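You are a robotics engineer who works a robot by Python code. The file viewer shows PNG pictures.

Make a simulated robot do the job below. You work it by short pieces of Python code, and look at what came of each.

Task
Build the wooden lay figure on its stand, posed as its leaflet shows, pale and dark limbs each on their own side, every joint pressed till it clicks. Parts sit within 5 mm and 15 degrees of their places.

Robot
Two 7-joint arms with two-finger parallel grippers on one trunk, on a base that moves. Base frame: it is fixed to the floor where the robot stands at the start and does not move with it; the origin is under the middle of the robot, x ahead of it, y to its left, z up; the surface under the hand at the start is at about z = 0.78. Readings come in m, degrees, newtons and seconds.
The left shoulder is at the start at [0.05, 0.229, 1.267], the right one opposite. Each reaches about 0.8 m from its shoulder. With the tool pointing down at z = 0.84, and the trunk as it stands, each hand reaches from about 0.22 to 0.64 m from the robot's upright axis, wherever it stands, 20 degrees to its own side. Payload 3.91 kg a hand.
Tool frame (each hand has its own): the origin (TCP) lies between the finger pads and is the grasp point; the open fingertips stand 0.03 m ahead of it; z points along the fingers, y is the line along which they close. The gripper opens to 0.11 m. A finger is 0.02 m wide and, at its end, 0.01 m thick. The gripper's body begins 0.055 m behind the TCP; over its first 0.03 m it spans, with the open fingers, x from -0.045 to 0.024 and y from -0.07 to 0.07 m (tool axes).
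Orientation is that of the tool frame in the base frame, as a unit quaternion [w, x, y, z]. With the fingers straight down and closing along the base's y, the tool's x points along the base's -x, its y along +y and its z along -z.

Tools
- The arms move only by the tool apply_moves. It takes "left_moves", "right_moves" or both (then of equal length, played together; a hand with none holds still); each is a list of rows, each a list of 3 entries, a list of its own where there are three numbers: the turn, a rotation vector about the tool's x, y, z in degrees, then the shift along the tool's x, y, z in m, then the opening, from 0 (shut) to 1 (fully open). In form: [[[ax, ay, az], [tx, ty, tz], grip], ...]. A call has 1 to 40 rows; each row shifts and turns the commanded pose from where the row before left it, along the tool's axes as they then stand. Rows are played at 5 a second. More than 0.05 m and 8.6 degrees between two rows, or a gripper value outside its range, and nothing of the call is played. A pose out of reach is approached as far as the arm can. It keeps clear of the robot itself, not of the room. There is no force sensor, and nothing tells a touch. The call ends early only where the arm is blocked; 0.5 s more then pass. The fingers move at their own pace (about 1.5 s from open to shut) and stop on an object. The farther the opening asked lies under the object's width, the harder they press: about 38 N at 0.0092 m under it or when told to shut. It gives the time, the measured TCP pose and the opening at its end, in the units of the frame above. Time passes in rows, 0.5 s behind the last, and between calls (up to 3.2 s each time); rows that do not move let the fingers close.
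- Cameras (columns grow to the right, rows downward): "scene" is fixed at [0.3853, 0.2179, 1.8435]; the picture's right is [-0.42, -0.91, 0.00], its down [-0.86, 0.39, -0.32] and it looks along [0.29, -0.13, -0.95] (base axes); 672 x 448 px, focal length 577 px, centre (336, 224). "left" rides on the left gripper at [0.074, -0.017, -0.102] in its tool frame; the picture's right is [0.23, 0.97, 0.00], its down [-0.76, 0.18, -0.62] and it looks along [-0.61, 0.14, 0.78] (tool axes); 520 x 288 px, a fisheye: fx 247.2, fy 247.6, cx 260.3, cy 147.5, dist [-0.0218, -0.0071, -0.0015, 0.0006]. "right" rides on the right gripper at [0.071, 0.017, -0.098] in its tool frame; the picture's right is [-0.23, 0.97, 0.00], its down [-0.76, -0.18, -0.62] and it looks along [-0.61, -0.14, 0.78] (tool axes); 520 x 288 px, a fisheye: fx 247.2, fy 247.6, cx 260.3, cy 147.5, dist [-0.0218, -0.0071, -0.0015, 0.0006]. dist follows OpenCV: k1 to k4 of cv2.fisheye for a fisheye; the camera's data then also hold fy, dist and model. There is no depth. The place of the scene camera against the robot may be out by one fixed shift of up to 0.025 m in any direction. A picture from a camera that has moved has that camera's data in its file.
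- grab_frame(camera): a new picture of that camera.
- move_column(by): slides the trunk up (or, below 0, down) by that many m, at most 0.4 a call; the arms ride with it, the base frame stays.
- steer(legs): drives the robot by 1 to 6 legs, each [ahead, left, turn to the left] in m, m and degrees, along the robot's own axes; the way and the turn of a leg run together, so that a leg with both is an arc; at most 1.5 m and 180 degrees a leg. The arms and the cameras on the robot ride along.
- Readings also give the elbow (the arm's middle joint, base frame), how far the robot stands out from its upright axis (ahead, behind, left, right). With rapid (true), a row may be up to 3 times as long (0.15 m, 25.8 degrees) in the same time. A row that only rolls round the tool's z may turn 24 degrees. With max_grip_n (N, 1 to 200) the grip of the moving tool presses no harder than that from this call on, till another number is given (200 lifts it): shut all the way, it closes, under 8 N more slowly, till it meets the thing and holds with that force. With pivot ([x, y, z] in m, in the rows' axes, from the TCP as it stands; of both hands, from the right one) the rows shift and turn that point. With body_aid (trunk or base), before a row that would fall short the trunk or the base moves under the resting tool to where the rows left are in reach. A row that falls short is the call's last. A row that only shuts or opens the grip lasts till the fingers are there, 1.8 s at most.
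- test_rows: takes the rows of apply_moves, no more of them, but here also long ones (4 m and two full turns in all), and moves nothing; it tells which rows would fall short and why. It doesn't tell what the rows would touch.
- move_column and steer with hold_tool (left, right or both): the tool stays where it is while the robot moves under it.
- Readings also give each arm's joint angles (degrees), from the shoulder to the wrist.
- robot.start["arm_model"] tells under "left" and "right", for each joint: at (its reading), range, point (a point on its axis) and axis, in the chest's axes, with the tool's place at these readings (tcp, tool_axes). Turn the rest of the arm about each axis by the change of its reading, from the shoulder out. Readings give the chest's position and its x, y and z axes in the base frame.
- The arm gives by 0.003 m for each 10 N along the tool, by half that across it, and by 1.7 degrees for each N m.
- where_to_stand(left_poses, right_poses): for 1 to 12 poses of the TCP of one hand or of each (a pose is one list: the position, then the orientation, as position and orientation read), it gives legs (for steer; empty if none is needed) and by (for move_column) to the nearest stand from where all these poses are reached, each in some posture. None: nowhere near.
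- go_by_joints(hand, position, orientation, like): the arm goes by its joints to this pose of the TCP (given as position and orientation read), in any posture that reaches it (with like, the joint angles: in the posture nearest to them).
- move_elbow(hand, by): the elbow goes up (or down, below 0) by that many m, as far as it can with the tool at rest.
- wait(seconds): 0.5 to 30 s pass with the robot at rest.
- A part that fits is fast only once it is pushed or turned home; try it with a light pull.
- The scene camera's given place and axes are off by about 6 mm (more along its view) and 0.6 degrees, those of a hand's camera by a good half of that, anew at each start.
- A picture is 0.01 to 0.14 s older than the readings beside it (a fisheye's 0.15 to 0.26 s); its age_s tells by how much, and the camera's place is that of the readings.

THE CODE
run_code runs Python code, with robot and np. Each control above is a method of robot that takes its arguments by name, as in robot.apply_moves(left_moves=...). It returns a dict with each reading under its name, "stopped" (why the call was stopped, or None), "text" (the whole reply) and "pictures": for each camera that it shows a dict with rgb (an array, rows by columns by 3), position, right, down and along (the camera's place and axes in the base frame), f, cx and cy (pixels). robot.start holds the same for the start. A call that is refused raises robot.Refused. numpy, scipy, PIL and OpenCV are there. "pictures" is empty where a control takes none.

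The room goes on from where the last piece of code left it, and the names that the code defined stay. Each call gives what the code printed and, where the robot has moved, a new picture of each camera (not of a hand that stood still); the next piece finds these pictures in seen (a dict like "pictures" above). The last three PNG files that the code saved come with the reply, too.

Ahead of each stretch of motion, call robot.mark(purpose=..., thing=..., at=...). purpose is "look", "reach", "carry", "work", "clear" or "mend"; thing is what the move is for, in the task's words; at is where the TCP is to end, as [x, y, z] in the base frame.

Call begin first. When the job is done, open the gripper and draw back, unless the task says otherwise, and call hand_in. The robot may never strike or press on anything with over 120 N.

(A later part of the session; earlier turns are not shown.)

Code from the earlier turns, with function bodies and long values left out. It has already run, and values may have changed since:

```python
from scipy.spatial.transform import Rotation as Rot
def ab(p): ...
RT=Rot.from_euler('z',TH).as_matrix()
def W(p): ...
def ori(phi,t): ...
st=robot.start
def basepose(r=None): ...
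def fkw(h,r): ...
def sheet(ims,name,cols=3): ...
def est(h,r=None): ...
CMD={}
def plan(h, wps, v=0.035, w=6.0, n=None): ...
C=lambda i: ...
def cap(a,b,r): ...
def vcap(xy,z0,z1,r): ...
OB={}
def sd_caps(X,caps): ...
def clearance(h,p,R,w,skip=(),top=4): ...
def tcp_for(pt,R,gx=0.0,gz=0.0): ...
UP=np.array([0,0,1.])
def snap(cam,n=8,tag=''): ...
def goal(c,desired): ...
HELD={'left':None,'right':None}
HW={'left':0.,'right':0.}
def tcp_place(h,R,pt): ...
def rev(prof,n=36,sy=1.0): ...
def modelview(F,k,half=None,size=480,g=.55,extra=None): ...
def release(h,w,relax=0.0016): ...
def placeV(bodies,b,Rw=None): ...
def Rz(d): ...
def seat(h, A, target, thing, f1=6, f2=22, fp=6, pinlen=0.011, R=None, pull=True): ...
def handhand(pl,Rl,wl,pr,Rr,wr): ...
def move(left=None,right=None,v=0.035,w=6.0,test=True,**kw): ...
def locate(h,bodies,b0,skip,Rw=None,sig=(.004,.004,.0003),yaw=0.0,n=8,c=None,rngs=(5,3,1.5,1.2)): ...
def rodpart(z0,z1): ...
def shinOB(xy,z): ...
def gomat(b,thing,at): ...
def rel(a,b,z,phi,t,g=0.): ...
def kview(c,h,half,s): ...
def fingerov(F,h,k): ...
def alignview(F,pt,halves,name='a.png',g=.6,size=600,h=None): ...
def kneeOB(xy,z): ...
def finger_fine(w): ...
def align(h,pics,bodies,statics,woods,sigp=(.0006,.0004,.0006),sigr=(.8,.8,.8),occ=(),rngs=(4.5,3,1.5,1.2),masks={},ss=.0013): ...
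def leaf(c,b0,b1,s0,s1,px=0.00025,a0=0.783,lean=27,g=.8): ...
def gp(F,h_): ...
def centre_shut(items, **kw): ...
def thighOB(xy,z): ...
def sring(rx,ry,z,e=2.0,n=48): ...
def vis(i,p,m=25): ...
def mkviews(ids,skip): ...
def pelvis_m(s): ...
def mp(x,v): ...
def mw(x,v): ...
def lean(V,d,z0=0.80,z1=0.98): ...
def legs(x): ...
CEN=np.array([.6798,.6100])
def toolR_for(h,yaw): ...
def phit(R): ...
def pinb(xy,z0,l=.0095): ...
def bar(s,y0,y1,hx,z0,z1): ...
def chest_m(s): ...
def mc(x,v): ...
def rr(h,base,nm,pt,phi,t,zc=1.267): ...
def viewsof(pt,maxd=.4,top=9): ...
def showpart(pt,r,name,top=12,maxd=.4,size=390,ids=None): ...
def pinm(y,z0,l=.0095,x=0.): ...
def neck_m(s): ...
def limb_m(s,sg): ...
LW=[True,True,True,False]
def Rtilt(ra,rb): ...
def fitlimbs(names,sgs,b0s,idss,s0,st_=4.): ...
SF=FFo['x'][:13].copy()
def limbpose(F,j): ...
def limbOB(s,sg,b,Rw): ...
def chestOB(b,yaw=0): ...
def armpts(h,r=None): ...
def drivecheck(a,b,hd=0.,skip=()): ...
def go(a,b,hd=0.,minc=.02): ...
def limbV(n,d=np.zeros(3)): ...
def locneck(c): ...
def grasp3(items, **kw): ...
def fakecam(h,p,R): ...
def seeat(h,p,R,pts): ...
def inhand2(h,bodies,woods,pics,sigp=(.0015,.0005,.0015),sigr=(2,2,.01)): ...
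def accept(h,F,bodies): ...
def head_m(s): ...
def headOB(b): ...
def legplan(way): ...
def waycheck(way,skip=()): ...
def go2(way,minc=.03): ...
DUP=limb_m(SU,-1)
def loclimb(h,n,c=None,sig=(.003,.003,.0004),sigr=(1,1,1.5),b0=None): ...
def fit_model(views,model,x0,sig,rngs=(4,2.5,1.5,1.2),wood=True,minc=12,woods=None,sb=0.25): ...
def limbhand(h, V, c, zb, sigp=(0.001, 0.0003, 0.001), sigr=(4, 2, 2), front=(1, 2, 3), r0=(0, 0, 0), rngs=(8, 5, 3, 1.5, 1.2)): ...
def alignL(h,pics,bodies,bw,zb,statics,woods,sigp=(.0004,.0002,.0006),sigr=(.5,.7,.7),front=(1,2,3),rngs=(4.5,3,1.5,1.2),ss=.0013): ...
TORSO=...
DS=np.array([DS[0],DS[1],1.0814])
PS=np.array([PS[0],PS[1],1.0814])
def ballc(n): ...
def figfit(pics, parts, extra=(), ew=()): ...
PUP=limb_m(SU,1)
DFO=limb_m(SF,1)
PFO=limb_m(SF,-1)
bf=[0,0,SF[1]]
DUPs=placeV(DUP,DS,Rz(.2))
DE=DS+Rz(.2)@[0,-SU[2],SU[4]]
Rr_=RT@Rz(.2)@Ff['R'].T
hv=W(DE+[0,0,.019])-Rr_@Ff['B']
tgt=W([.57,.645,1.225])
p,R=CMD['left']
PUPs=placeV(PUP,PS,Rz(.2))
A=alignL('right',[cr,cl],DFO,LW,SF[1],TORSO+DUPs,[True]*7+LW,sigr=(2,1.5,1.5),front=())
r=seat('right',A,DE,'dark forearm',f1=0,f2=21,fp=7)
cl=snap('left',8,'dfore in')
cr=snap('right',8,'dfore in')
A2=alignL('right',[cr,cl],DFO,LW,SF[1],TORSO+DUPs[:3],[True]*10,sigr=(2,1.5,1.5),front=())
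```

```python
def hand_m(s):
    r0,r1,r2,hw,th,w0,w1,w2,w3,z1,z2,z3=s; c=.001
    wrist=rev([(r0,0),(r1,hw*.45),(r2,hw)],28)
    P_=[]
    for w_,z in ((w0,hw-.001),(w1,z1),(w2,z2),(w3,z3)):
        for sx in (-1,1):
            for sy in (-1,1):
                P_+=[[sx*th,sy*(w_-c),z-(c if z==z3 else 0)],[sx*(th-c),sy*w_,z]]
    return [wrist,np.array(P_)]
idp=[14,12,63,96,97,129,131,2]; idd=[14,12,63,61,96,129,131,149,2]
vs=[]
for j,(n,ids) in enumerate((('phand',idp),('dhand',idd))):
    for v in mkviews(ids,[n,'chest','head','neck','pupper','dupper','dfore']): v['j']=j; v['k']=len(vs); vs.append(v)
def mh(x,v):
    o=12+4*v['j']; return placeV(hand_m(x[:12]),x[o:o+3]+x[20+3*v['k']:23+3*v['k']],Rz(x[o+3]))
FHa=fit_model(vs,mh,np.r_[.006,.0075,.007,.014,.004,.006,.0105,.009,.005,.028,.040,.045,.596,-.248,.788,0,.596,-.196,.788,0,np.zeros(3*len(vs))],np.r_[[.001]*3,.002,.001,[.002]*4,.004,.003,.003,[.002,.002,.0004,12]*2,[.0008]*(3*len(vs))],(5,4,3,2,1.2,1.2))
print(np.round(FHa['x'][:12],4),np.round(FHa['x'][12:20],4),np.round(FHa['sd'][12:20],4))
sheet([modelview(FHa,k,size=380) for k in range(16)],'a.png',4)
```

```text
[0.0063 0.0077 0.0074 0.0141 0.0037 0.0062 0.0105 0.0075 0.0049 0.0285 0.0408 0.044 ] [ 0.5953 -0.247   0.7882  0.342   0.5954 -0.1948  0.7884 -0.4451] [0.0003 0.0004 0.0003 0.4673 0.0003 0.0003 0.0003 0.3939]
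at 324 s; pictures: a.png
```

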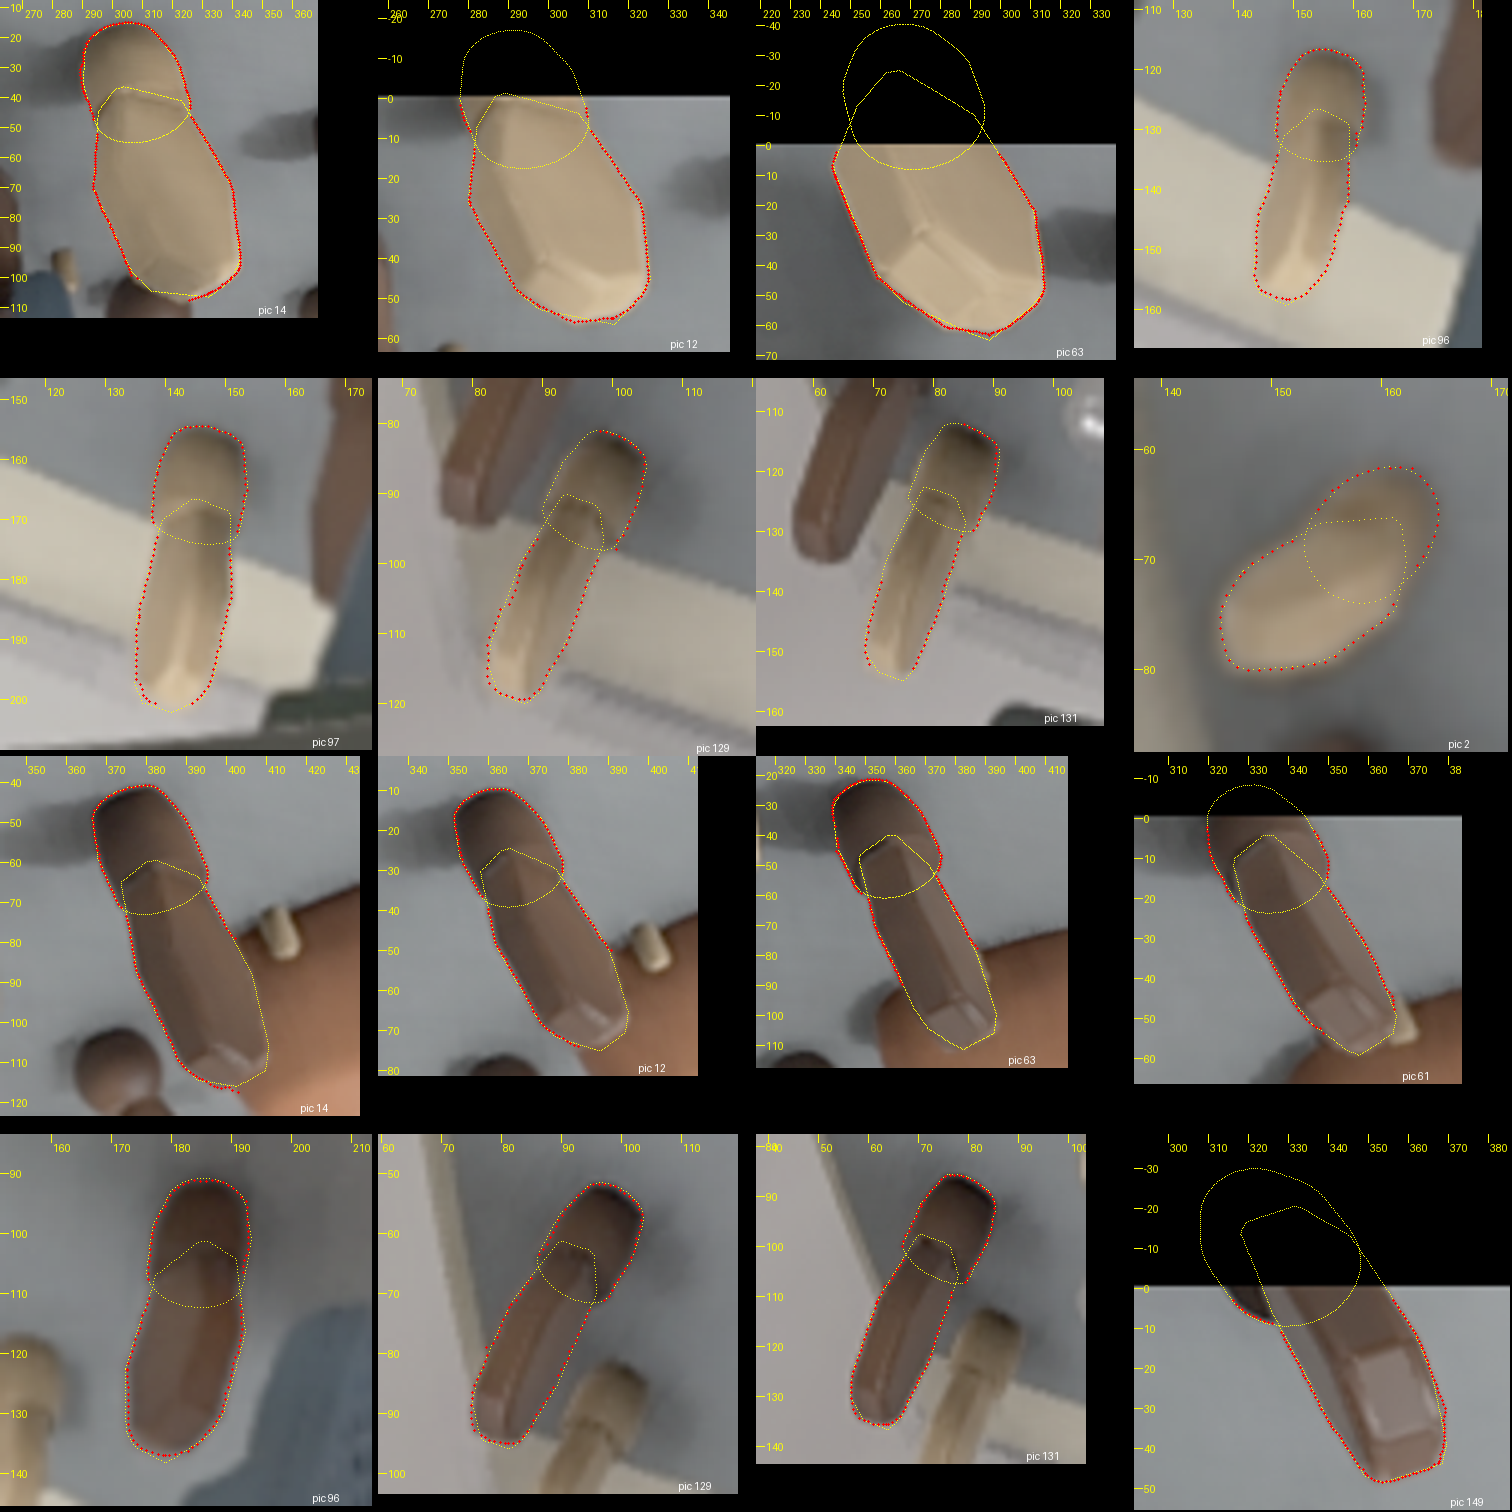

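```python
HAND=hand_m(FHa['x'][:12]); PHB=FHa['x'][12:15].copy(); DHB=FHa['x'][16:19].copy()
def handOB(b): return [vcap(b,b[2]+.005,b[2]+.010,.0078)]+[cap(np.array(b)+[0,s*.003,.016],np.array(b)+[0,s*.0065,.0285],.0045) for s in (1,-1)]+[cap(np.array(b)+[0,s*.0065,.0285],np.array(b)+[0,s*.003,.040],.0045) for s in (1,-1)]
OB['phand']=handOB(PHB); OB['dhand']=handOB(DHB)
DE=np.array([.6804,.535,1.1338]); PE=np.array([.6795,.685,1.1340]); OB['dfore']=limbOB(SF,1,DE,Rz(.2))
sv={h:(HELD[h],HW[h]) for h in HELD}
for h in HELD: HELD[h]=None; HW[h]=0
Rl_=ori(-78,26); gl=tcp_for(ballc('pfore'),Rl_,.002,.024); Rr_=ori(0,22); gr=tcp_for(DHB+[0,0,.0285],Rr_,.001,.020); gp_=tcp_for(PHB+[0,0,.0285],Rr_,.001,.020)
print(clearance('left',gl,Rl_,.034,[],4),clearance('right',gr,Rr_,.033,[],4),handhand(gl,Rl_,.034,gr,Rr_,.033))
for h in HELD: HELD[h],HW[h]=sv[h]
for base in [(.215,.24,-10),(.215,.245,-14),(.215,.25,-18),(.215,.27,-22)]:
    rr('left',base,'pfore',ab(gl),-78,26,1.24); rr('right',base,'dhand',ab(gr),0,22,1.24)
for base in [(.21,.27,0),(.21,.31,0),(.21,.31,-10)]: rr('right',base,'phand',ab(gp_),0,22,1.24)
```

```text
[(1.9, 'finger', 'table'), (7.3, 'finger', 'pfore'), (24.3, 'finger', 'pegs'), (35.5, 'body', 'pfore')] [(6.6, 'finger', 'dhand'), (14.2, 'finger', 'phand'), (16.8, 'finger', 'table'), (24.5, 'finger', 'pegs')] 81.1
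left (0.215, 0.24, -10) pfore -78 26 err 0.0 margin 4.0 J2 [ 56. -19. -83.  36.  62. -49. -13.] [0.52 0.3  1.08]
right (0.215, 0.24, -10) dhand 0 22 err 0.0 margin 44.0 J4 [ 27.  66. -54. 100.  53. -51.  26.] [ 0.25 -0.28  1.12]
left (0.215, 0.245, -14) pfore -78 26 err 0.0 margin 10.0 J2 [ 56. -13. -82.  43.  59. -50.  -7.] [0.54 0.31 1.07]
right (0.215, 0.245, -14) dhand 0 22 err 0.0 margin 47.0 J4 [ 32.  60. -57.  97.  54. -53.  22.] [ 0.24 -0.27  1.1 ]
left (0.215, 0.25, -18) pfore -78 26 err 0.0 margin 15.0 J2 [ 55.  -8. -81.  48.  56. -51.  -3.] [0.55 0.32 1.07]
right (0.215, 0.25, -18) dhand 0 22 err 0.0 margin 51.0 J4 [ 37.  55. -60.  93.  54. -55.  18.] [ 0.23 -0.25  1.09]
left (0.215, 0.27, -22) pfore -78 26 err 0.0 margin 16.0 J2 [ 56.  -7. -81.  48.  56. -51.  -0.] [0.56 0.32 1.07]
right (0.215, 0.27, -22) dhand 0 22 err 0.0 margin 58.0 J4 [ 41.  50. -61.  86.  57. -56.  11.] [ 0.23 -0.23  1.09]
right (0.21, 0.27, 0) phand 0 22 err 0.0 margin 51.0 J4 [ 11.  84. -50.  93.  74. -31.  15.] [ 0.28 -0.27  1.2 ]
right (0.21, 0.31, 0) phand 0 22 err 0.0 margin 59.0 J4 [  8.  84. -46.  85.  86. -30.  -0.] [ 0.28 -0.23  1.2 ]
right (0.21, 0.31, -10) phand 0 22 err 0.0 margin 65.0 J4 [ 23.  66. -42.  79.  72. -49.  -5.] [ 0.24 -0.21  1.12]
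at 324 s; pictures: none, as the robot has not moved
```

```python
FIG=['dupper','dfore','head','chest','pupper']
def elbowcheck(h,wps,base=None,start=None,v=.035,w=6.):
    # worst clearance of any elbow place on its circle (outer half) to the figure and the wall
    J=fkw(h,st)[2]; c,th=basepose(); S=J[1]; L1=np.linalg.norm(J[3]-J[1]); L2=np.linalg.norm(J[5]-J[3]); p,R=CMD[h]; wt=R.T@(J[5]-est(h)[0])
    rows=plan(h,wps,v,w)[0]; out=[]
    for k,(rv,t,g) in enumerate(rows):
        p=p+R@np.array(t); R=R@Rot.from_rotvec(np.radians(rv)).as_matrix(); Wc=p+R@wt; d=np.linalg.norm(Wc-S); u=(Wc-S)/d
        x=min(L1,(L1**2-L2**2+d*d)/(2*d)); r=np.sqrt(max(0,L1**2-x*x)); e1=np.cross(UP,u); e1/=np.linalg.norm(e1); e2=np.cross(u,e1); sg=1 if h=='left' else -1
        an=np.radians(np.linspace(-60,60,25)); E=S+u*x+r*(np.cos(an)[:,None]*e1*sg+np.sin(an)[:,None]*e2)
        Ea=E@RT; m=min(sd_caps(Ea,OB[n]).min() for n in FIG if n in OB)-.08
        Fo=np.vstack([E+(Wc-E)*q for q in (.25,.5,.75)])@RT; m=min(m,min(sd_caps(Fo,OB[n]).min() for n in FIG if n in OB)-.058)
        out.append((round(float(m),3),round(float(Ea[:,1].min()-.08+.38),3)))
    out=np.array(out); print(h,'elbow worst case: figure',out[:,0].min(),'row',out[:,0].argmin(),'wall',out[:,1].min(),'row',out[:,1].argmin())
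wr=rel(.46,-.20,1.13,20,22,.033/.11); robot.mark(purpose='clear',thing='dark forearm',at=wr[0].tolist())
release('right',.034,.0018)
p,R=CMD['right']
move(right=[(p+W([-.004,-.018,.022]),None,None),(p+W([-.015,-.06,.025]),None,None),(p+W([-.04,-.095,0]),ori(45,24),None),wr],tag='clear R',minc=3)
cl=snap('left',8,'after dfore')
Fg=figfit([cl],[(DUP,LW,DS,Rz(.2)),(PUP,LW,PS,Rz(.2)),(DFO,LW,DE,Rz(.2))]); alignview(Fg,[*CEN,1.135],[88],size=880)
waycheck([(.16,.45,0),(.205,.262,-20)])
```

```text
released 0.0343 [ 0.8 -0.2  0.4]
hand-hand 88.8
right rows 14 min clearance (6.1, 'finger', 'dfore', 0)
right at [0.6197 0.4126 1.13  ] err mm [ 0.3  0.  -0. ] deg [-0.1 -0.3  0.1] w 0.0343 elbow [0.405 0.141 1.218] q [81.7, 54.3, -66.9, 117.9, 78.3, -90.1, 40.7]
part 0 d mm [ 0.   0.4 -0.3] deg [-0.1 -0.5 -0.5] sd [0.4 0.3 0.4] [0.9 1.3 1.3]
part 1 d mm [-0.  -0.2 -0.2] deg [-0.5 -0.6  0.3] sd [0.4 0.2 0.4] [0.5 1.2 1.2]
part 2 d mm [-0.1 -0.2 -0.5] deg [-0.2  0.3 -0.2] sd [0.4 0.3 0.3] [0.3 1.  1.4]
shifts [-0.2  2.4  1.3] [[26, 63, 12, 0, 24, 63, 21, 11, 31, 48, 26, 17, 9, 8, 62, 11, 27, 13, 76]]
way check {'left hand': (0.078, 'dfore', 18), 'left arm': (0.156, 'dfore', 46), 'right hand': (0.097, 'dupper', 0), 'right arm': (0.037, 'wall', 49)} max a 0.205
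at 329 s; pictures: scene, right, a.png
```

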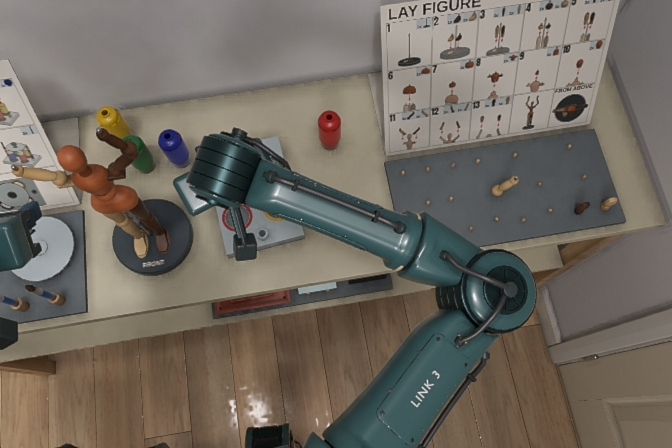

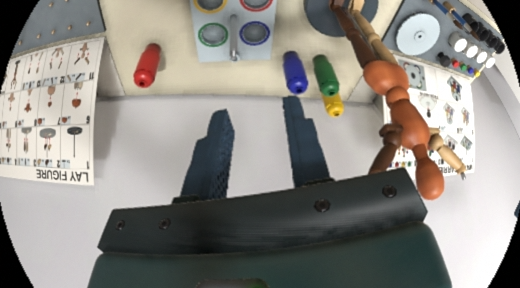

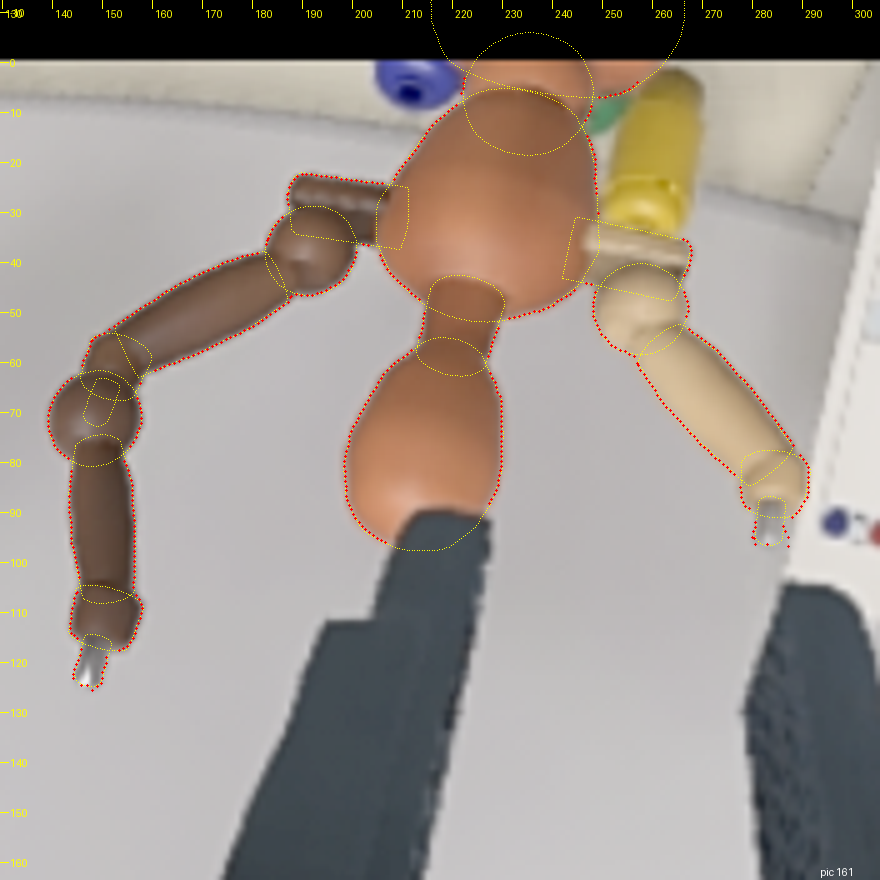

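```python
Rl_=ori(-78,26); gl=tcp_for(ballc('pfore'),Rl_,.002,.0245); Rr_=ori(0,22); gr=tcp_for(DHB+[0,0,.0285],Rr_,.001,.020)
robot.mark(purpose='reach',thing='pale forearm (left) and dark hand (right)',at=gl.tolist())
go2([(.16,.45,0),(.207,.268,-22)])
print(ab(CMD['left'][0]),ab(CMD['right'][0]),ab(np.array(st['left_elbow'])),ab(np.array(st['right_elbow'])))
WL=[(W([.635,.04,1.12]),ori(-42,33),None),(W([.655,-.035,.95]),ori(-70,27),None),(gl+UP*.04,Rl_,.034/.11)]
WR=[(W([.585,-.18,.98]),Rr_,None),(gr+UP*.035,Rr_,.033/.11)]
elbowcheck('left',WL); elbowcheck('right',WR)
move(left=WL,right=WR,dry=True)
```

```text
way check {'left hand': (0.078, 'dfore', 18), 'left arm': (0.153, 'dfore', 45), 'right hand': (0.097, 'dupper', 0), 'right arm': (0.04, 'wall', 49)} max a 0.207
base [0.206  0.271  1.2395] -22.777495793926406 [0.488, 0.295, 0.392, 0.537]
[0.5983 0.1427 1.2259] [ 0.5533 -0.0907  1.1304] [0.5981 0.4663 1.4117] [ 0.2494 -0.2585  1.2169]
left elbow worst case: figure 0.066 row 0 wall 0.55 row 14
right elbow worst case: figure 0.63 row 0 wall 0.037 row 1
hand-hand 75.5
left rows 15 min clearance (7.2, 'finger', 'pfore', 14)
right rows 15 min clearance (14.5, 'finger', 'dhand', 14)
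at 332 s; pictures: scene, right, left
```

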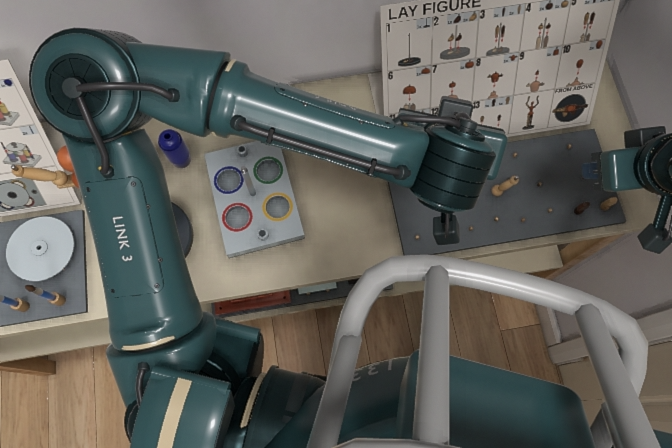

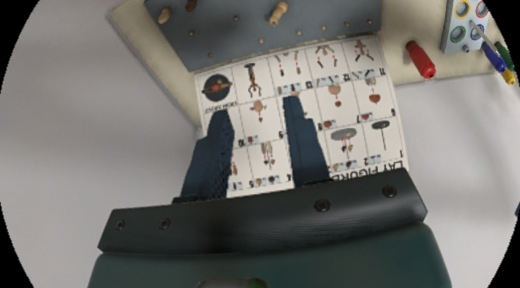

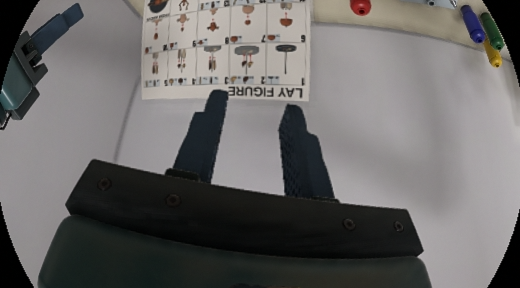

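```python
move(left=WL,right=WR,tag='pre pfore',minc=5)
Fl=loclimb('left','pfore'); Fr=locate('right',HAND,DHB,['dhand'],yaw=2.)
sheet([modelview(Fl,0,size=600),modelview(Fr,0,size=600)],'a.png',2)
```

```text
hand-hand 75.5
left rows 15 min clearance (7.2, 'finger', 'pfore', 14)
right rows 15 min clearance (14.5, 'finger', 'dhand', 14)
left at [ 0.6572 -0.0427  0.8617] err mm [-0.9  0.7  0.4] deg [-0.1 -0.  -0.2] w 0.0343 elbow [0.596 0.311 1.153] q [75.5, -3.7, -110.2, 55.9, 83.4, -40.4, 10.1]
right at [ 0.5892 -0.1953  0.8713] err mm [ 0.3 -0.5  0.4] deg [0.  0.1 0.2] w 0.0343 elbow [ 0.232 -0.243  1.125] q [56.6, 52.2, -77.0, 88.0, 64.3, -54.4, 15.5]
left pfore found [ 0.6611 -0.0494  0.7885] d [1.3 1.9 0.4] rot [ 0.2 -0.5  0.2] sd [0.13 0.31 0.26] [0.9 0.5 0.9] [[76, 89, 42, 20]]
right found [ 0.5954 -0.1943  0.7884] d [-0.   0.6 -0. ] yaw -0.6 sd [0.3  0.07 0.29] [[42, 82]]
at 336 s; pictures: scene, right, left, a.png
```

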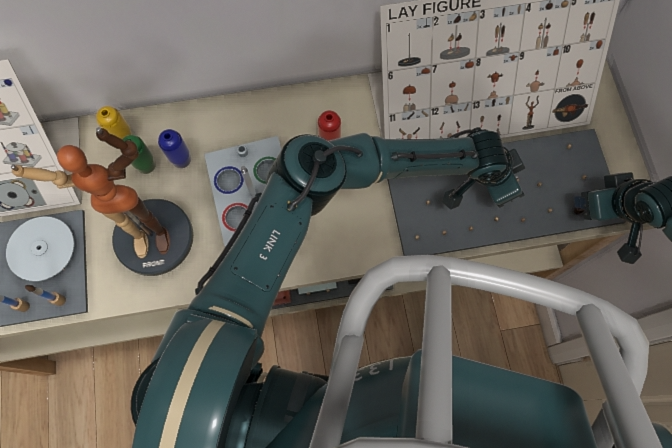

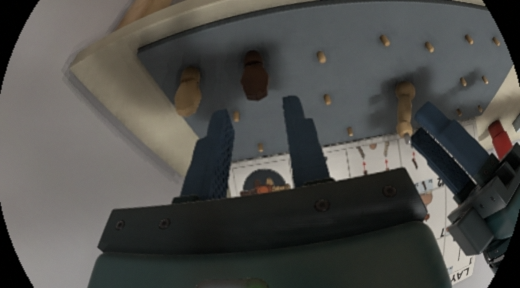

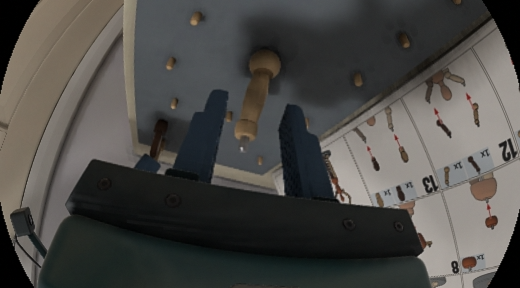

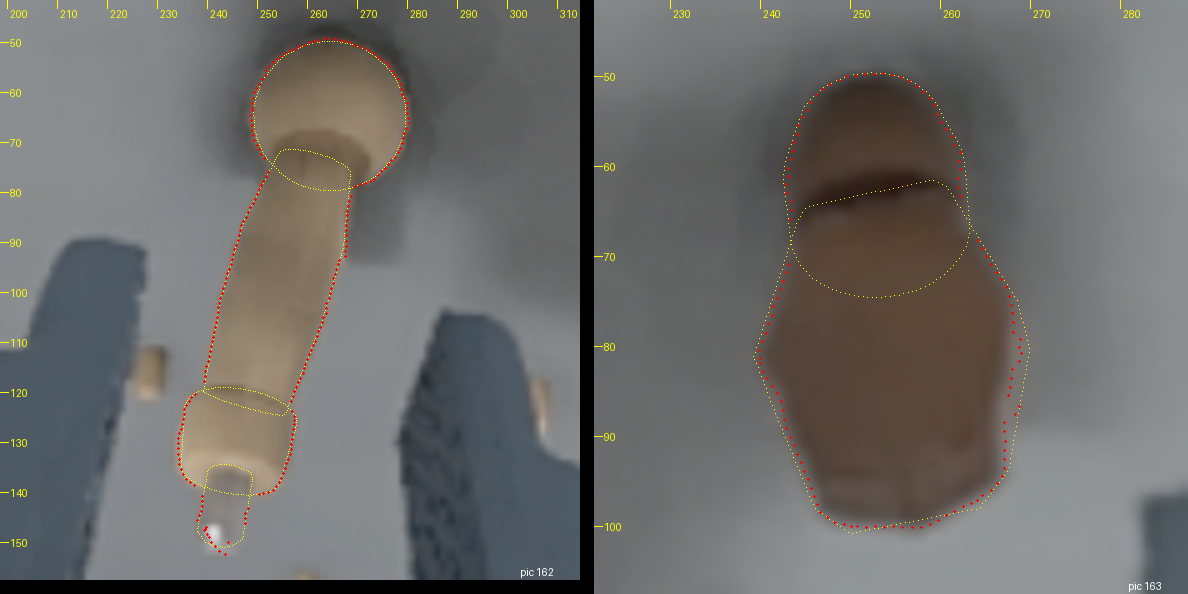

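```python
g1=goal(Fl['c'],tcp_for(Fl['b']+Fl['Rw']@bf,Rl_,.002,.0245)); g2=goal(Fr['c'],tcp_for(Fr['b']+[0,0,.0285],Rr_,.0,.019))
move(left=[(g1+UP*.022,None,None),(g1+UP*.001,None,None)],right=[(g2+UP*.02,None,None),(g2,None,None)],v=.012,tag='at pfore',minc=2.0)
Fl=loclimb('left','pfore',b0=Fl['b'],sigr=(.5,.7,1)); Fr=locate('right',HAND,Fr['b'],['dhand'],yaw=1.); ims=[modelview(Fl,0,size=500),modelview(Fr,0,size=500)]
grasp3({'left':(Fl,bf,'pfore',PFO,(.002,.024)),'right':(Fr,.0285,'dhand',HAND,(.0,.019))})
cr=snap('right',8,'dhand held'); Fh=inhand2('right',HAND,[True,True],[cr],sigr=(3,3,2)); sheet(ims+[modelview(Fh,0,size=500)],'a.png',3)
```

```text
hand-hand 81.0
left rows 4 min clearance (3.5, 'finger', 'table', 3)
right rows 4 min clearance (5.3, 'finger', 'dhand', 2)
left at [ 0.6585 -0.0433  0.8213] err mm [-1.6 -1.1 -1.2] deg [-0.  -0.1 -0.2] w 0.0343 elbow [0.58  0.299 1.126] q [70.2, -6.8, -111.3, 47.4, 85.0, -37.1, 4.7]
right at [ 0.5882 -0.1951  0.8339] err mm [-0.1 -1.6 -0.4] deg [0.  0.1 0.2] w 0.0343 elbow [ 0.237 -0.236  1.11 ] q [53.3, 49.6, -77.8, 83.3, 62.5, -50.1, 14.7]
left pfore found [ 0.6602 -0.0505  0.7888] d [-0.9 -1.1  0.3] rot [-0.1 -0.1 -0. ] sd [0.19 0.51 0.35] [0.5 0.4 0.8] [[90, 100, 0, 0]]
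right found [ 0.5964 -0.1956  0.7885] d [ 1.  -1.3  0.1] yaw -0.3 sd [0.38 0.07 0.27] [[34, 103]]
left shift [ 0.0001 -0.0002 -0.0006]
right shift [-0.0008 -0.0007 -0.0003]
left at [ 0.6586 -0.0431  0.8219] err mm [-1.3 -1.2 -1.1] deg [-0.1 -0.1 -0.2] w 0.0201 elbow [0.584 0.299 1.129] q [70.4, -6.7, -111.3, 47.7, 84.9, -37.2, 4.9]
right at [ 0.5893 -0.1958  0.8337] err mm [ 0.4 -1.6 -1.2] deg [0.  0.1 0.2] w 0.0194 elbow [ 0.237 -0.236  1.11 ] q [53.4, 49.4, -77.7, 83.0, 62.6, -50.1, 14.4]
right B [0.0099 0.0003 0.0456] dB [-0.7  0.3  0.2] +- [0.46 0.17 1.02] rot [ 2.   2.7 -0.2] +- [0.4 1.1 1.8] [[33, 39]]
at 338 s; pictures: scene, right, left, a.png
```

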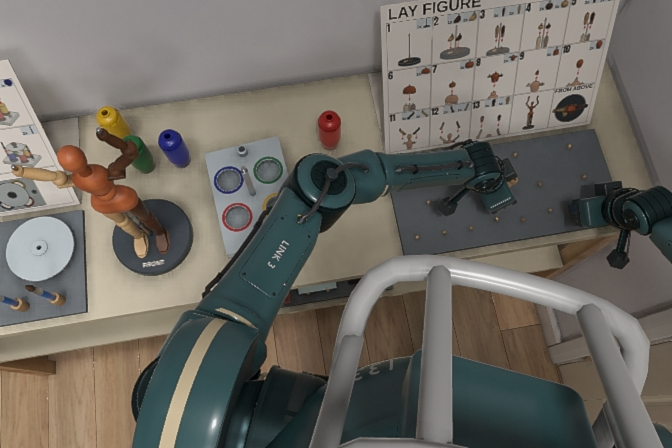

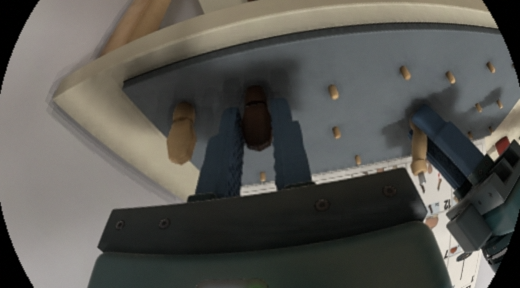

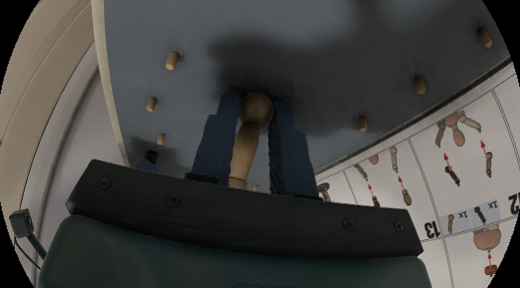

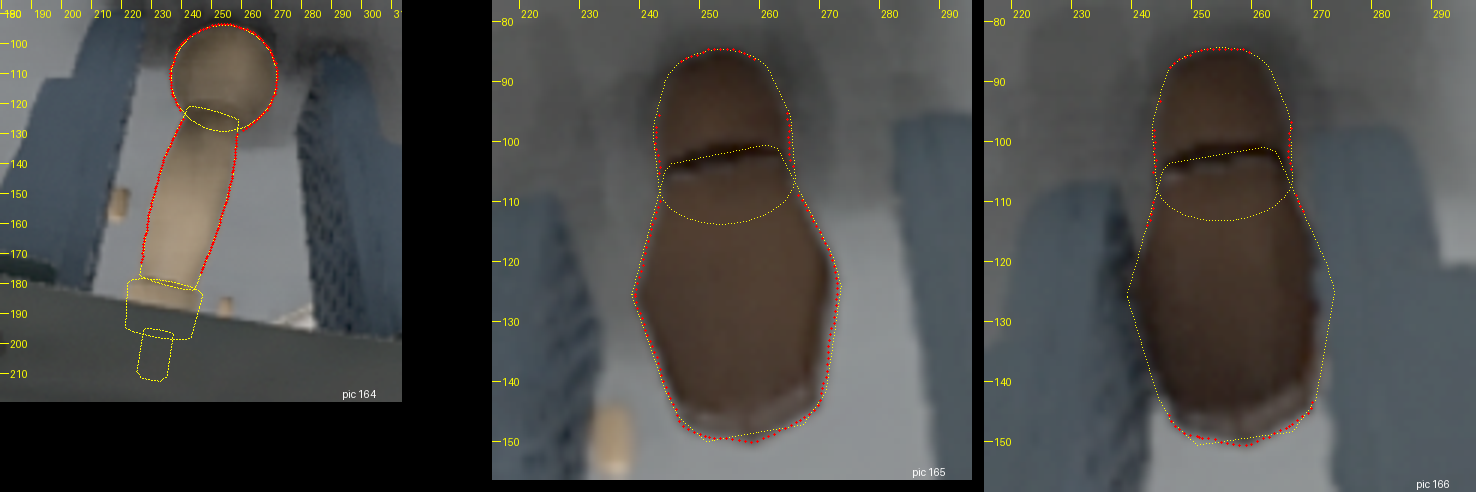

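```python
pl,Rl_=CMD['left']; pr,Rr_=CMD['right']
wl=rel(.42,-.01,1.17,-35,28); wr=rel(.46,-.22,1.12,20,24)
WL=[(pl+UP*.02,None,None),(pl+UP*.07,None,None),(W([.63,0,1.03]),ori(-68,27),None),wl]; WR=[(pr+UP*.02,None,None),(pr+UP*.07,None,None),wr]
print(ab(wl[0]),ab(wr[0])); elbowcheck('left',WL); elbowcheck('right',WR)
move(left=WL,right=WR,dry=True,skip=['pegs'])
```

```text
[0.5879 0.0975 1.17  ] [ 0.5434 -0.1116  1.12  ]
left elbow worst case: figure 0.042 row 13 wall 0.548 row 0
right elbow worst case: figure 0.642 row 10 wall 0.033 row 7
hand-hand 80.3
left rows 14 min clearance (11.5, 'part', 'table', 0)
right rows 14 min clearance (8.1, 'part', 'table', 0)
at 338 s; pictures: scene
```

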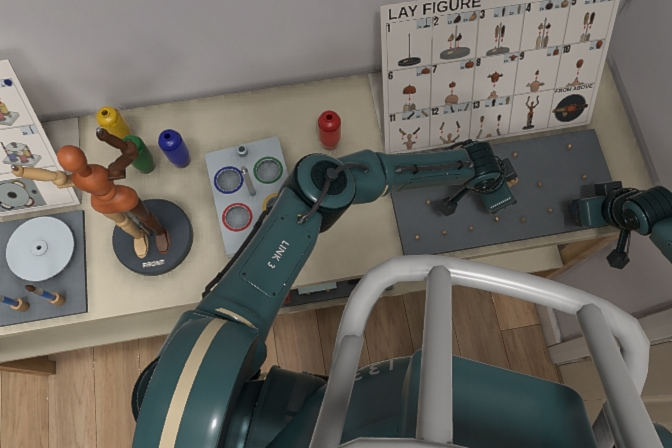

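```python
robot.mark(purpose='carry',thing='pale forearm (left) and dark hand (right)',at=W(PE+[0,0,.05]).tolist())
move(left=WL,right=WR,tag='carry pfore',skip=['pegs'],minc=1.)
for way in ([(.15,.33,0),(.15,.67,0)],[(.14,.30,0),(.15,.67,0)],[(.15,.40,0),(.15,.67,0)]): waycheck(way)
```

```text
hand-hand 80.3
left rows 14 min clearance (11.5, 'part', 'table', 0)
right rows 14 min clearance (8.1, 'part', 'table', 0)
left at [0.5874 0.0968 1.1708] err mm [-0.4 -0.7  0.8] deg [ 0.1 -0.1 -0.3] w 0.0201 elbow [0.624 0.459 1.365] q [116.6, 24.2, -98.3, 114.3, 89.7, -66.8, 57.8]
right at [ 0.5431 -0.1142  1.1186] err mm [-0.2 -2.6 -1.4] deg [0.  0.2 0.3] w 0.0194 elbow [ 0.222 -0.266  1.215] q [78.8, 59.3, -66.1, 119.2, 77.2, -86.3, 37.3]
way check {'left hand': (0.065, 'head', 45), 'left arm': (0.107, 'dfore', 4), 'right hand': (0.081, 'dupper', 49), 'right arm': (0.035, 'wall', 0)} max a 0.205
way check {'left hand': (0.066, 'head', 46), 'left arm': (0.11, 'dfore', 4), 'right hand': (0.081, 'dupper', 49), 'right arm': (0.035, 'wall', 0)} max a 0.205
way check {'left hand': (0.065, 'head', 45), 'left arm': (0.104, 'dfore', 5), 'right hand': (0.081, 'dupper', 49), 'right arm': (0.035, 'wall', 0)} max a 0.205
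at 342 s; pictures: scene, right, left
```

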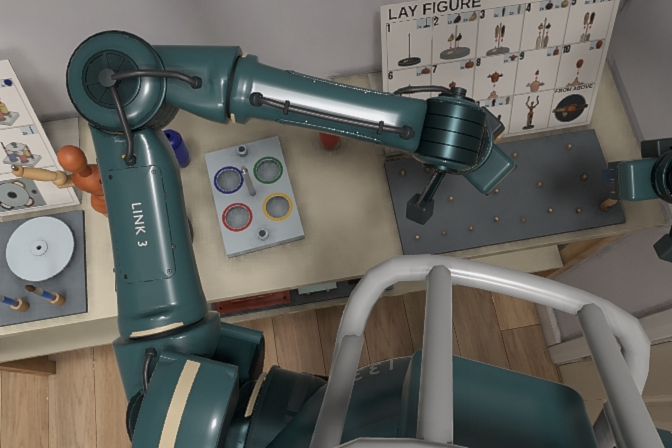

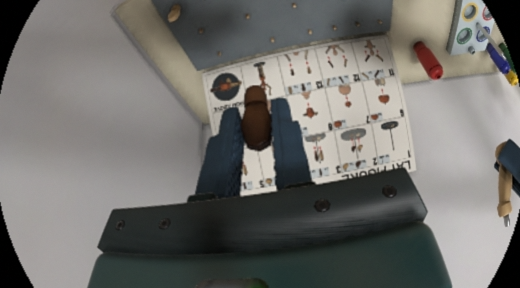

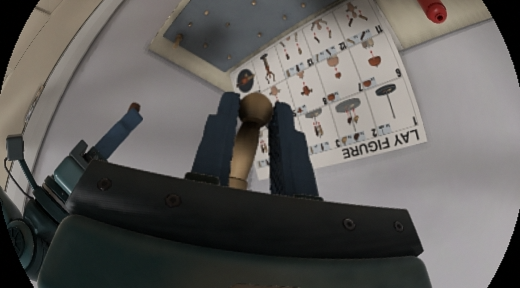

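```python
cl=snap('left',8,'carry pfore'); cr=snap('right',8,'carry dhand')
Fa=alignL('left',[cl,cr],PFO,LW,SF[1],[],[],sigp=(.0008,.0003,.001),sigr=(2,2,1.5),front=(),rngs=(6,4,2.5,1.5,1.2))
alignview(Fa,Fa['b']+[0,0,.03],[60,50],size=600,name='a.png')
Fb=alignL('right',[cr,cl],HAND,[True,True],.0285,[],[],sigp=(.0008,.0003,.001),sigr=(2,2,1.5),front=(),rngs=(6,4,2.5,1.5,1.2))
alignview(Fb,Fb['b']+[0,0,.02],[50,40],size=600,name='b.png')
go2([(.15,.36,0),(.155,.67,0)])
```

```text
left part at [0.593  0.0901 1.1376] up [ 0.0098 -0.0311  0.9995] yaw 20.0 | d [0.5 0.1 0.7] [-0.6  0.2  0.4] shifts [ 0.4  0.5  0.6 -0.4 -0.5 -0.6  0.2 -0.1 -0.1] sd [1.   1.   0.93] [[50, 66, 0, 0, 0, 0, 0, 0], [22, 37, 29, 20, 12, 0, 12, 5]]
right part at [ 0.5517 -0.1141  1.0745] up [-0.0427 -0.0162  0.999 ] yaw -3.1 | d [-0.1 -0.2 -1.6] [ 1.1 -0.4 -0. ] shifts [-0.3  0.2  0.2  0.3 -0.2 -0.2  0.   0.1  0.2] sd [0.94 1.22 1.01] [[54, 57, 0, 0, 0, 0], [22, 0, 0, 0, 25, 15]]
way check {'left hand': (0.06, 'head', 45), 'left arm': (0.106, 'dfore', 5), 'right hand': (0.078, 'dupper', 49), 'right arm': (0.035, 'wall', 0)} max a 0.205
base [0.1529 0.6716 1.2391] 0.4273365090679789 [0.487, 0.295, 0.396, 0.554]
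at 346 s; pictures: scene, right, left, a.png, b.png
```

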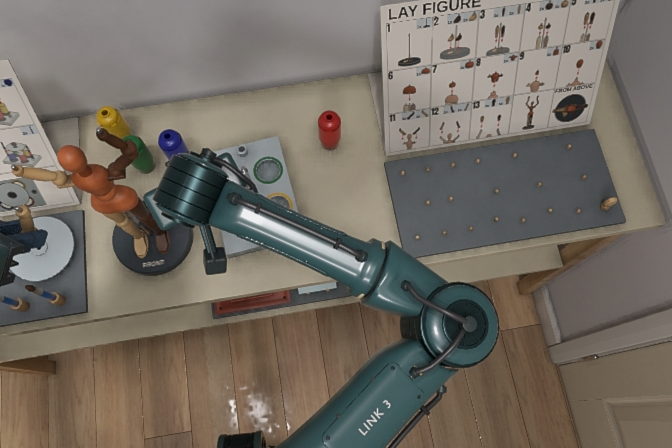

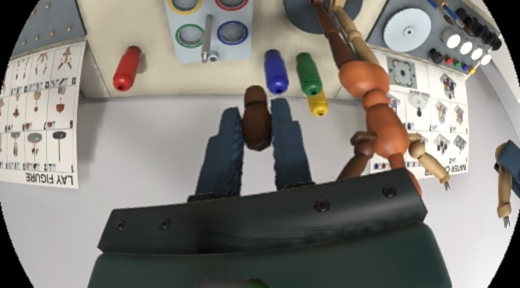

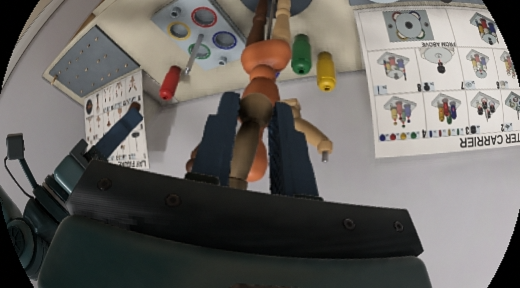

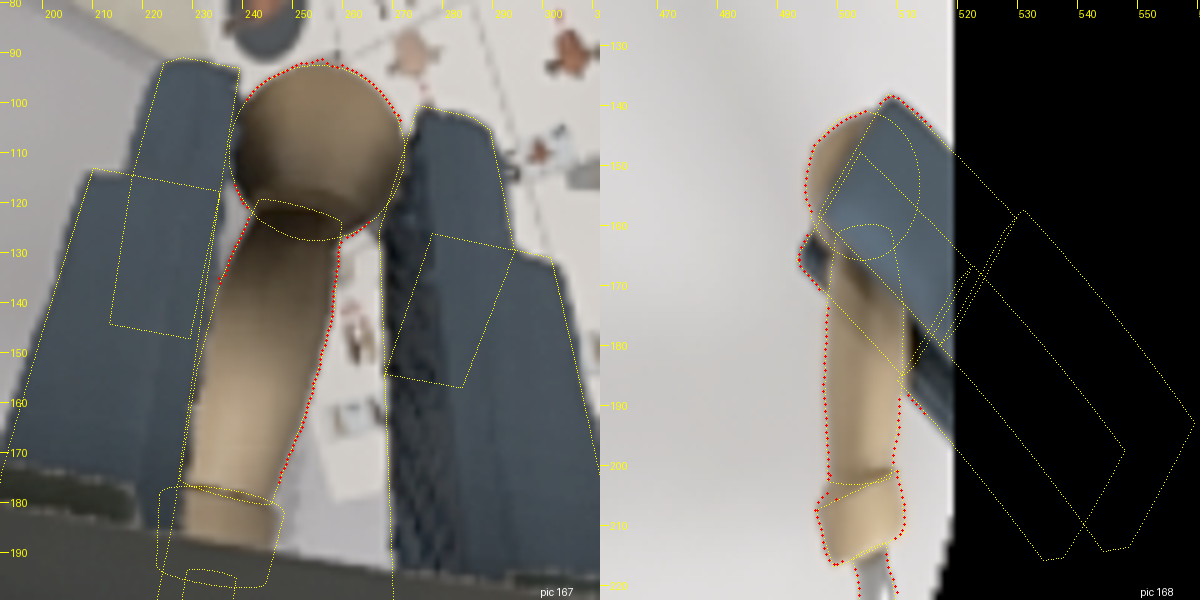

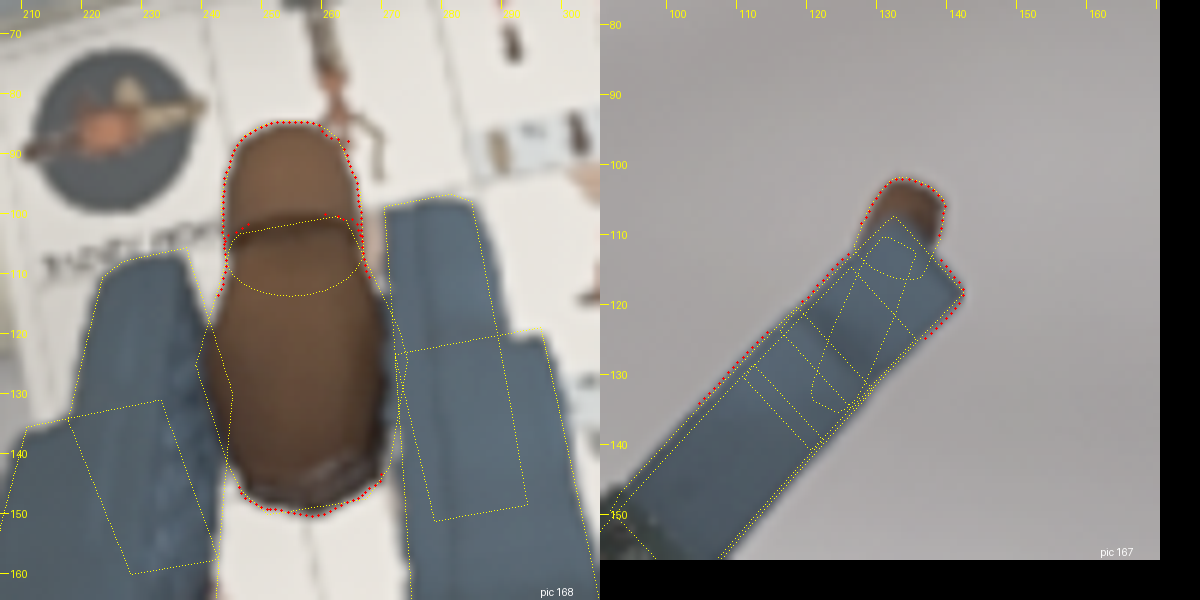

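```python
accept('left',Fa,PFO); accept('right',Fb,HAND)
Rl_=RT@Rz(.2)@Fa['R'].T; print(phit(Rl_)); hv=tcp_place('left',Rl_,PE+[0,0,.020])
vw=(W([.57,.555,1.228]),ori(5,37),None)
print(seeat('right',vw[0],vw[1],[PE-[0,0,.05],PE,PE+[0,0,.03],PE+[0,-.0167,.088]]))
robot.mark(purpose='carry',thing='pale forearm',at=hv.tolist())
move(left=[(W([.615,.705,1.19]),ori(-55,29),None),(hv+W([-.012,.010,.006]),ori(-72,30),None),(hv,Rl_,None)],right=[vw],tag='hover pfore',minc=3)
cl=snap('left',8,'hover pfore'); cr=snap('right',8,'hover pfore')
A=alignL('left',[cl,cr],PFO,LW,SF[1],TORSO+PUPs,[True]*7+LW,sigr=(1.5,1,1),front=()); print('target',PE)
alignview(A,PE+[0,-.005,.035],[75,64],size=770)
```

```text
(np.float64(-78.5), np.float64(29.8))
(array([0.439, 0.564, 1.266]), [[354.0, 41.0], [367.0, 74.0], [374.0, 96.0], [375.0, 148.0]])
hand-hand 104.2
left rows 9 min clearance (8.6, 'part', 'pupper', 8)
right rows 9 min clearance (57.0, 'finger', 'dfore', 3)
left at [0.6778 0.6944 1.1861] err mm [ 0.4 -0.5 -0.9] deg [-0.1  0.   0.1] w 0.0201 elbow [0.477 1.023 1.303] q [102.6, 26.6, -88.2, 82.6, 111.6, -71.0, -22.2]
right at [0.571  0.5532 1.2283] err mm [ 1.  -1.8  0.3] deg [0.2 0.1 0. ] w 0.0194 elbow [0.451 0.257 1.287] q [99.2, 40.4, -68.5, 127.4, 75.4, -101.6, 77.7]
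left part at [0.6796 0.6858 1.1546] up [-0.0025  0.0013  1.    ] yaw 0.1 | d [ 0.   0.  -0.2] [ 0.1 -0.2 -0.2] shifts [-0.3  1.4  1.6 -1.4  3.2  1.8  0.2 -0.  -0.2] sd [0.09 0.27 0.24] [[30, 50, 0, 0, 66, 13, 54, 12, 11, 2, 9, 0, 3, 23, 19, 0, 0, 0, 0], [9, 25, 25, 18, 30, 9, 65, 25, 39, 13, 96, 26, 61, 20, 13, 28, 37, 10, 32]]
target [0.6795 0.685  1.134 ]
at 349 s; pictures: scene, right, left, a.png
```

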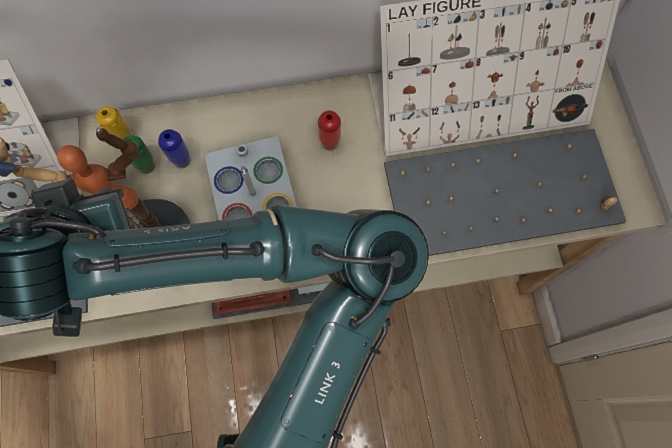

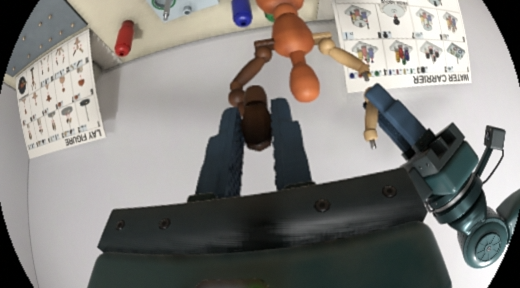

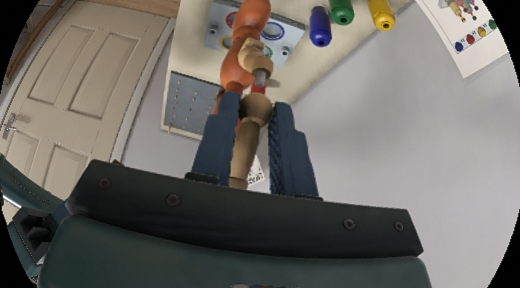

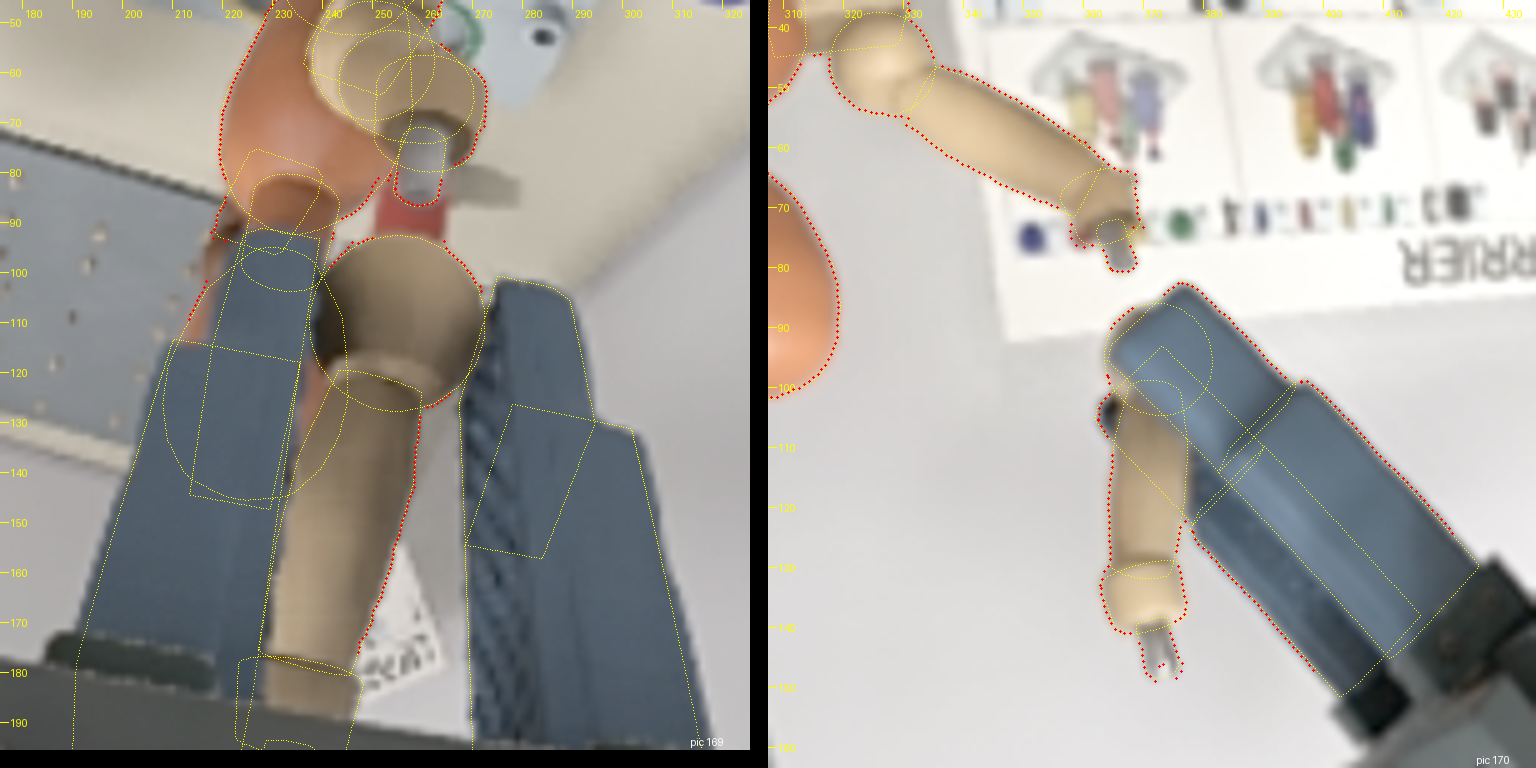

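```python
r=seat('left',A,PE,'pale forearm',f1=0,f2=20,fp=8); print(r)
cl=snap('left',8,'pfore in'); cr=snap('right',8,'pfore in')
A2=alignL('left',[cl,cr],PFO,LW,SF[1],TORSO+PUPs[:3],[True]*10,sigr=(2,1.5,1.5),front=())
print('free z would be',A['b'][2]+CMD['left'][0][2]-hv[2])
alignview(A2,PE+[0,-.005,.025],[75,64],size=770)
```

```text
inserted: err change [0.3 0.7 0.4]
touch cmd z 1.1673 z 1.1672 err [-0.4 -0.1 -0.1] w 0.0201
press cmd z 1.161 z 1.1645 err [0.6 1.4 3.5] w 0.0201
travel 2.8 force 16.3 z below planned home 1.0
pull cmd z 1.1675 z 1.1653 err [ 0.3 -0.6 -2.1] w 0.0201
rise in pull 0.9 of 2.1
(np.float64(0.0027723952452660683), np.float64(0.0008628914751132033))
left part at [0.6796 0.6854 1.1331] up [ 0.0032 -0.0023  1.    ] yaw -0.1 | d [-0.1  0.1  0. ] [ 0.3  0.2 -0.1] shifts [-0.1  1.1  1.   0.3  1.9  1.7  0.   0.  -0.2] sd [0.1  0.27 0.26] [[18, 54, 0, 0, 97, 19, 45, 14, 8, 0, 4, 4, 7, 13, 0, 0, 0, 0], [3, 20, 25, 18, 28, 8, 65, 25, 37, 12, 96, 27, 62, 6, 24, 35, 10, 29]]
free z would be 1.135149217534949
at 353 s; pictures: scene, left, a.png
```

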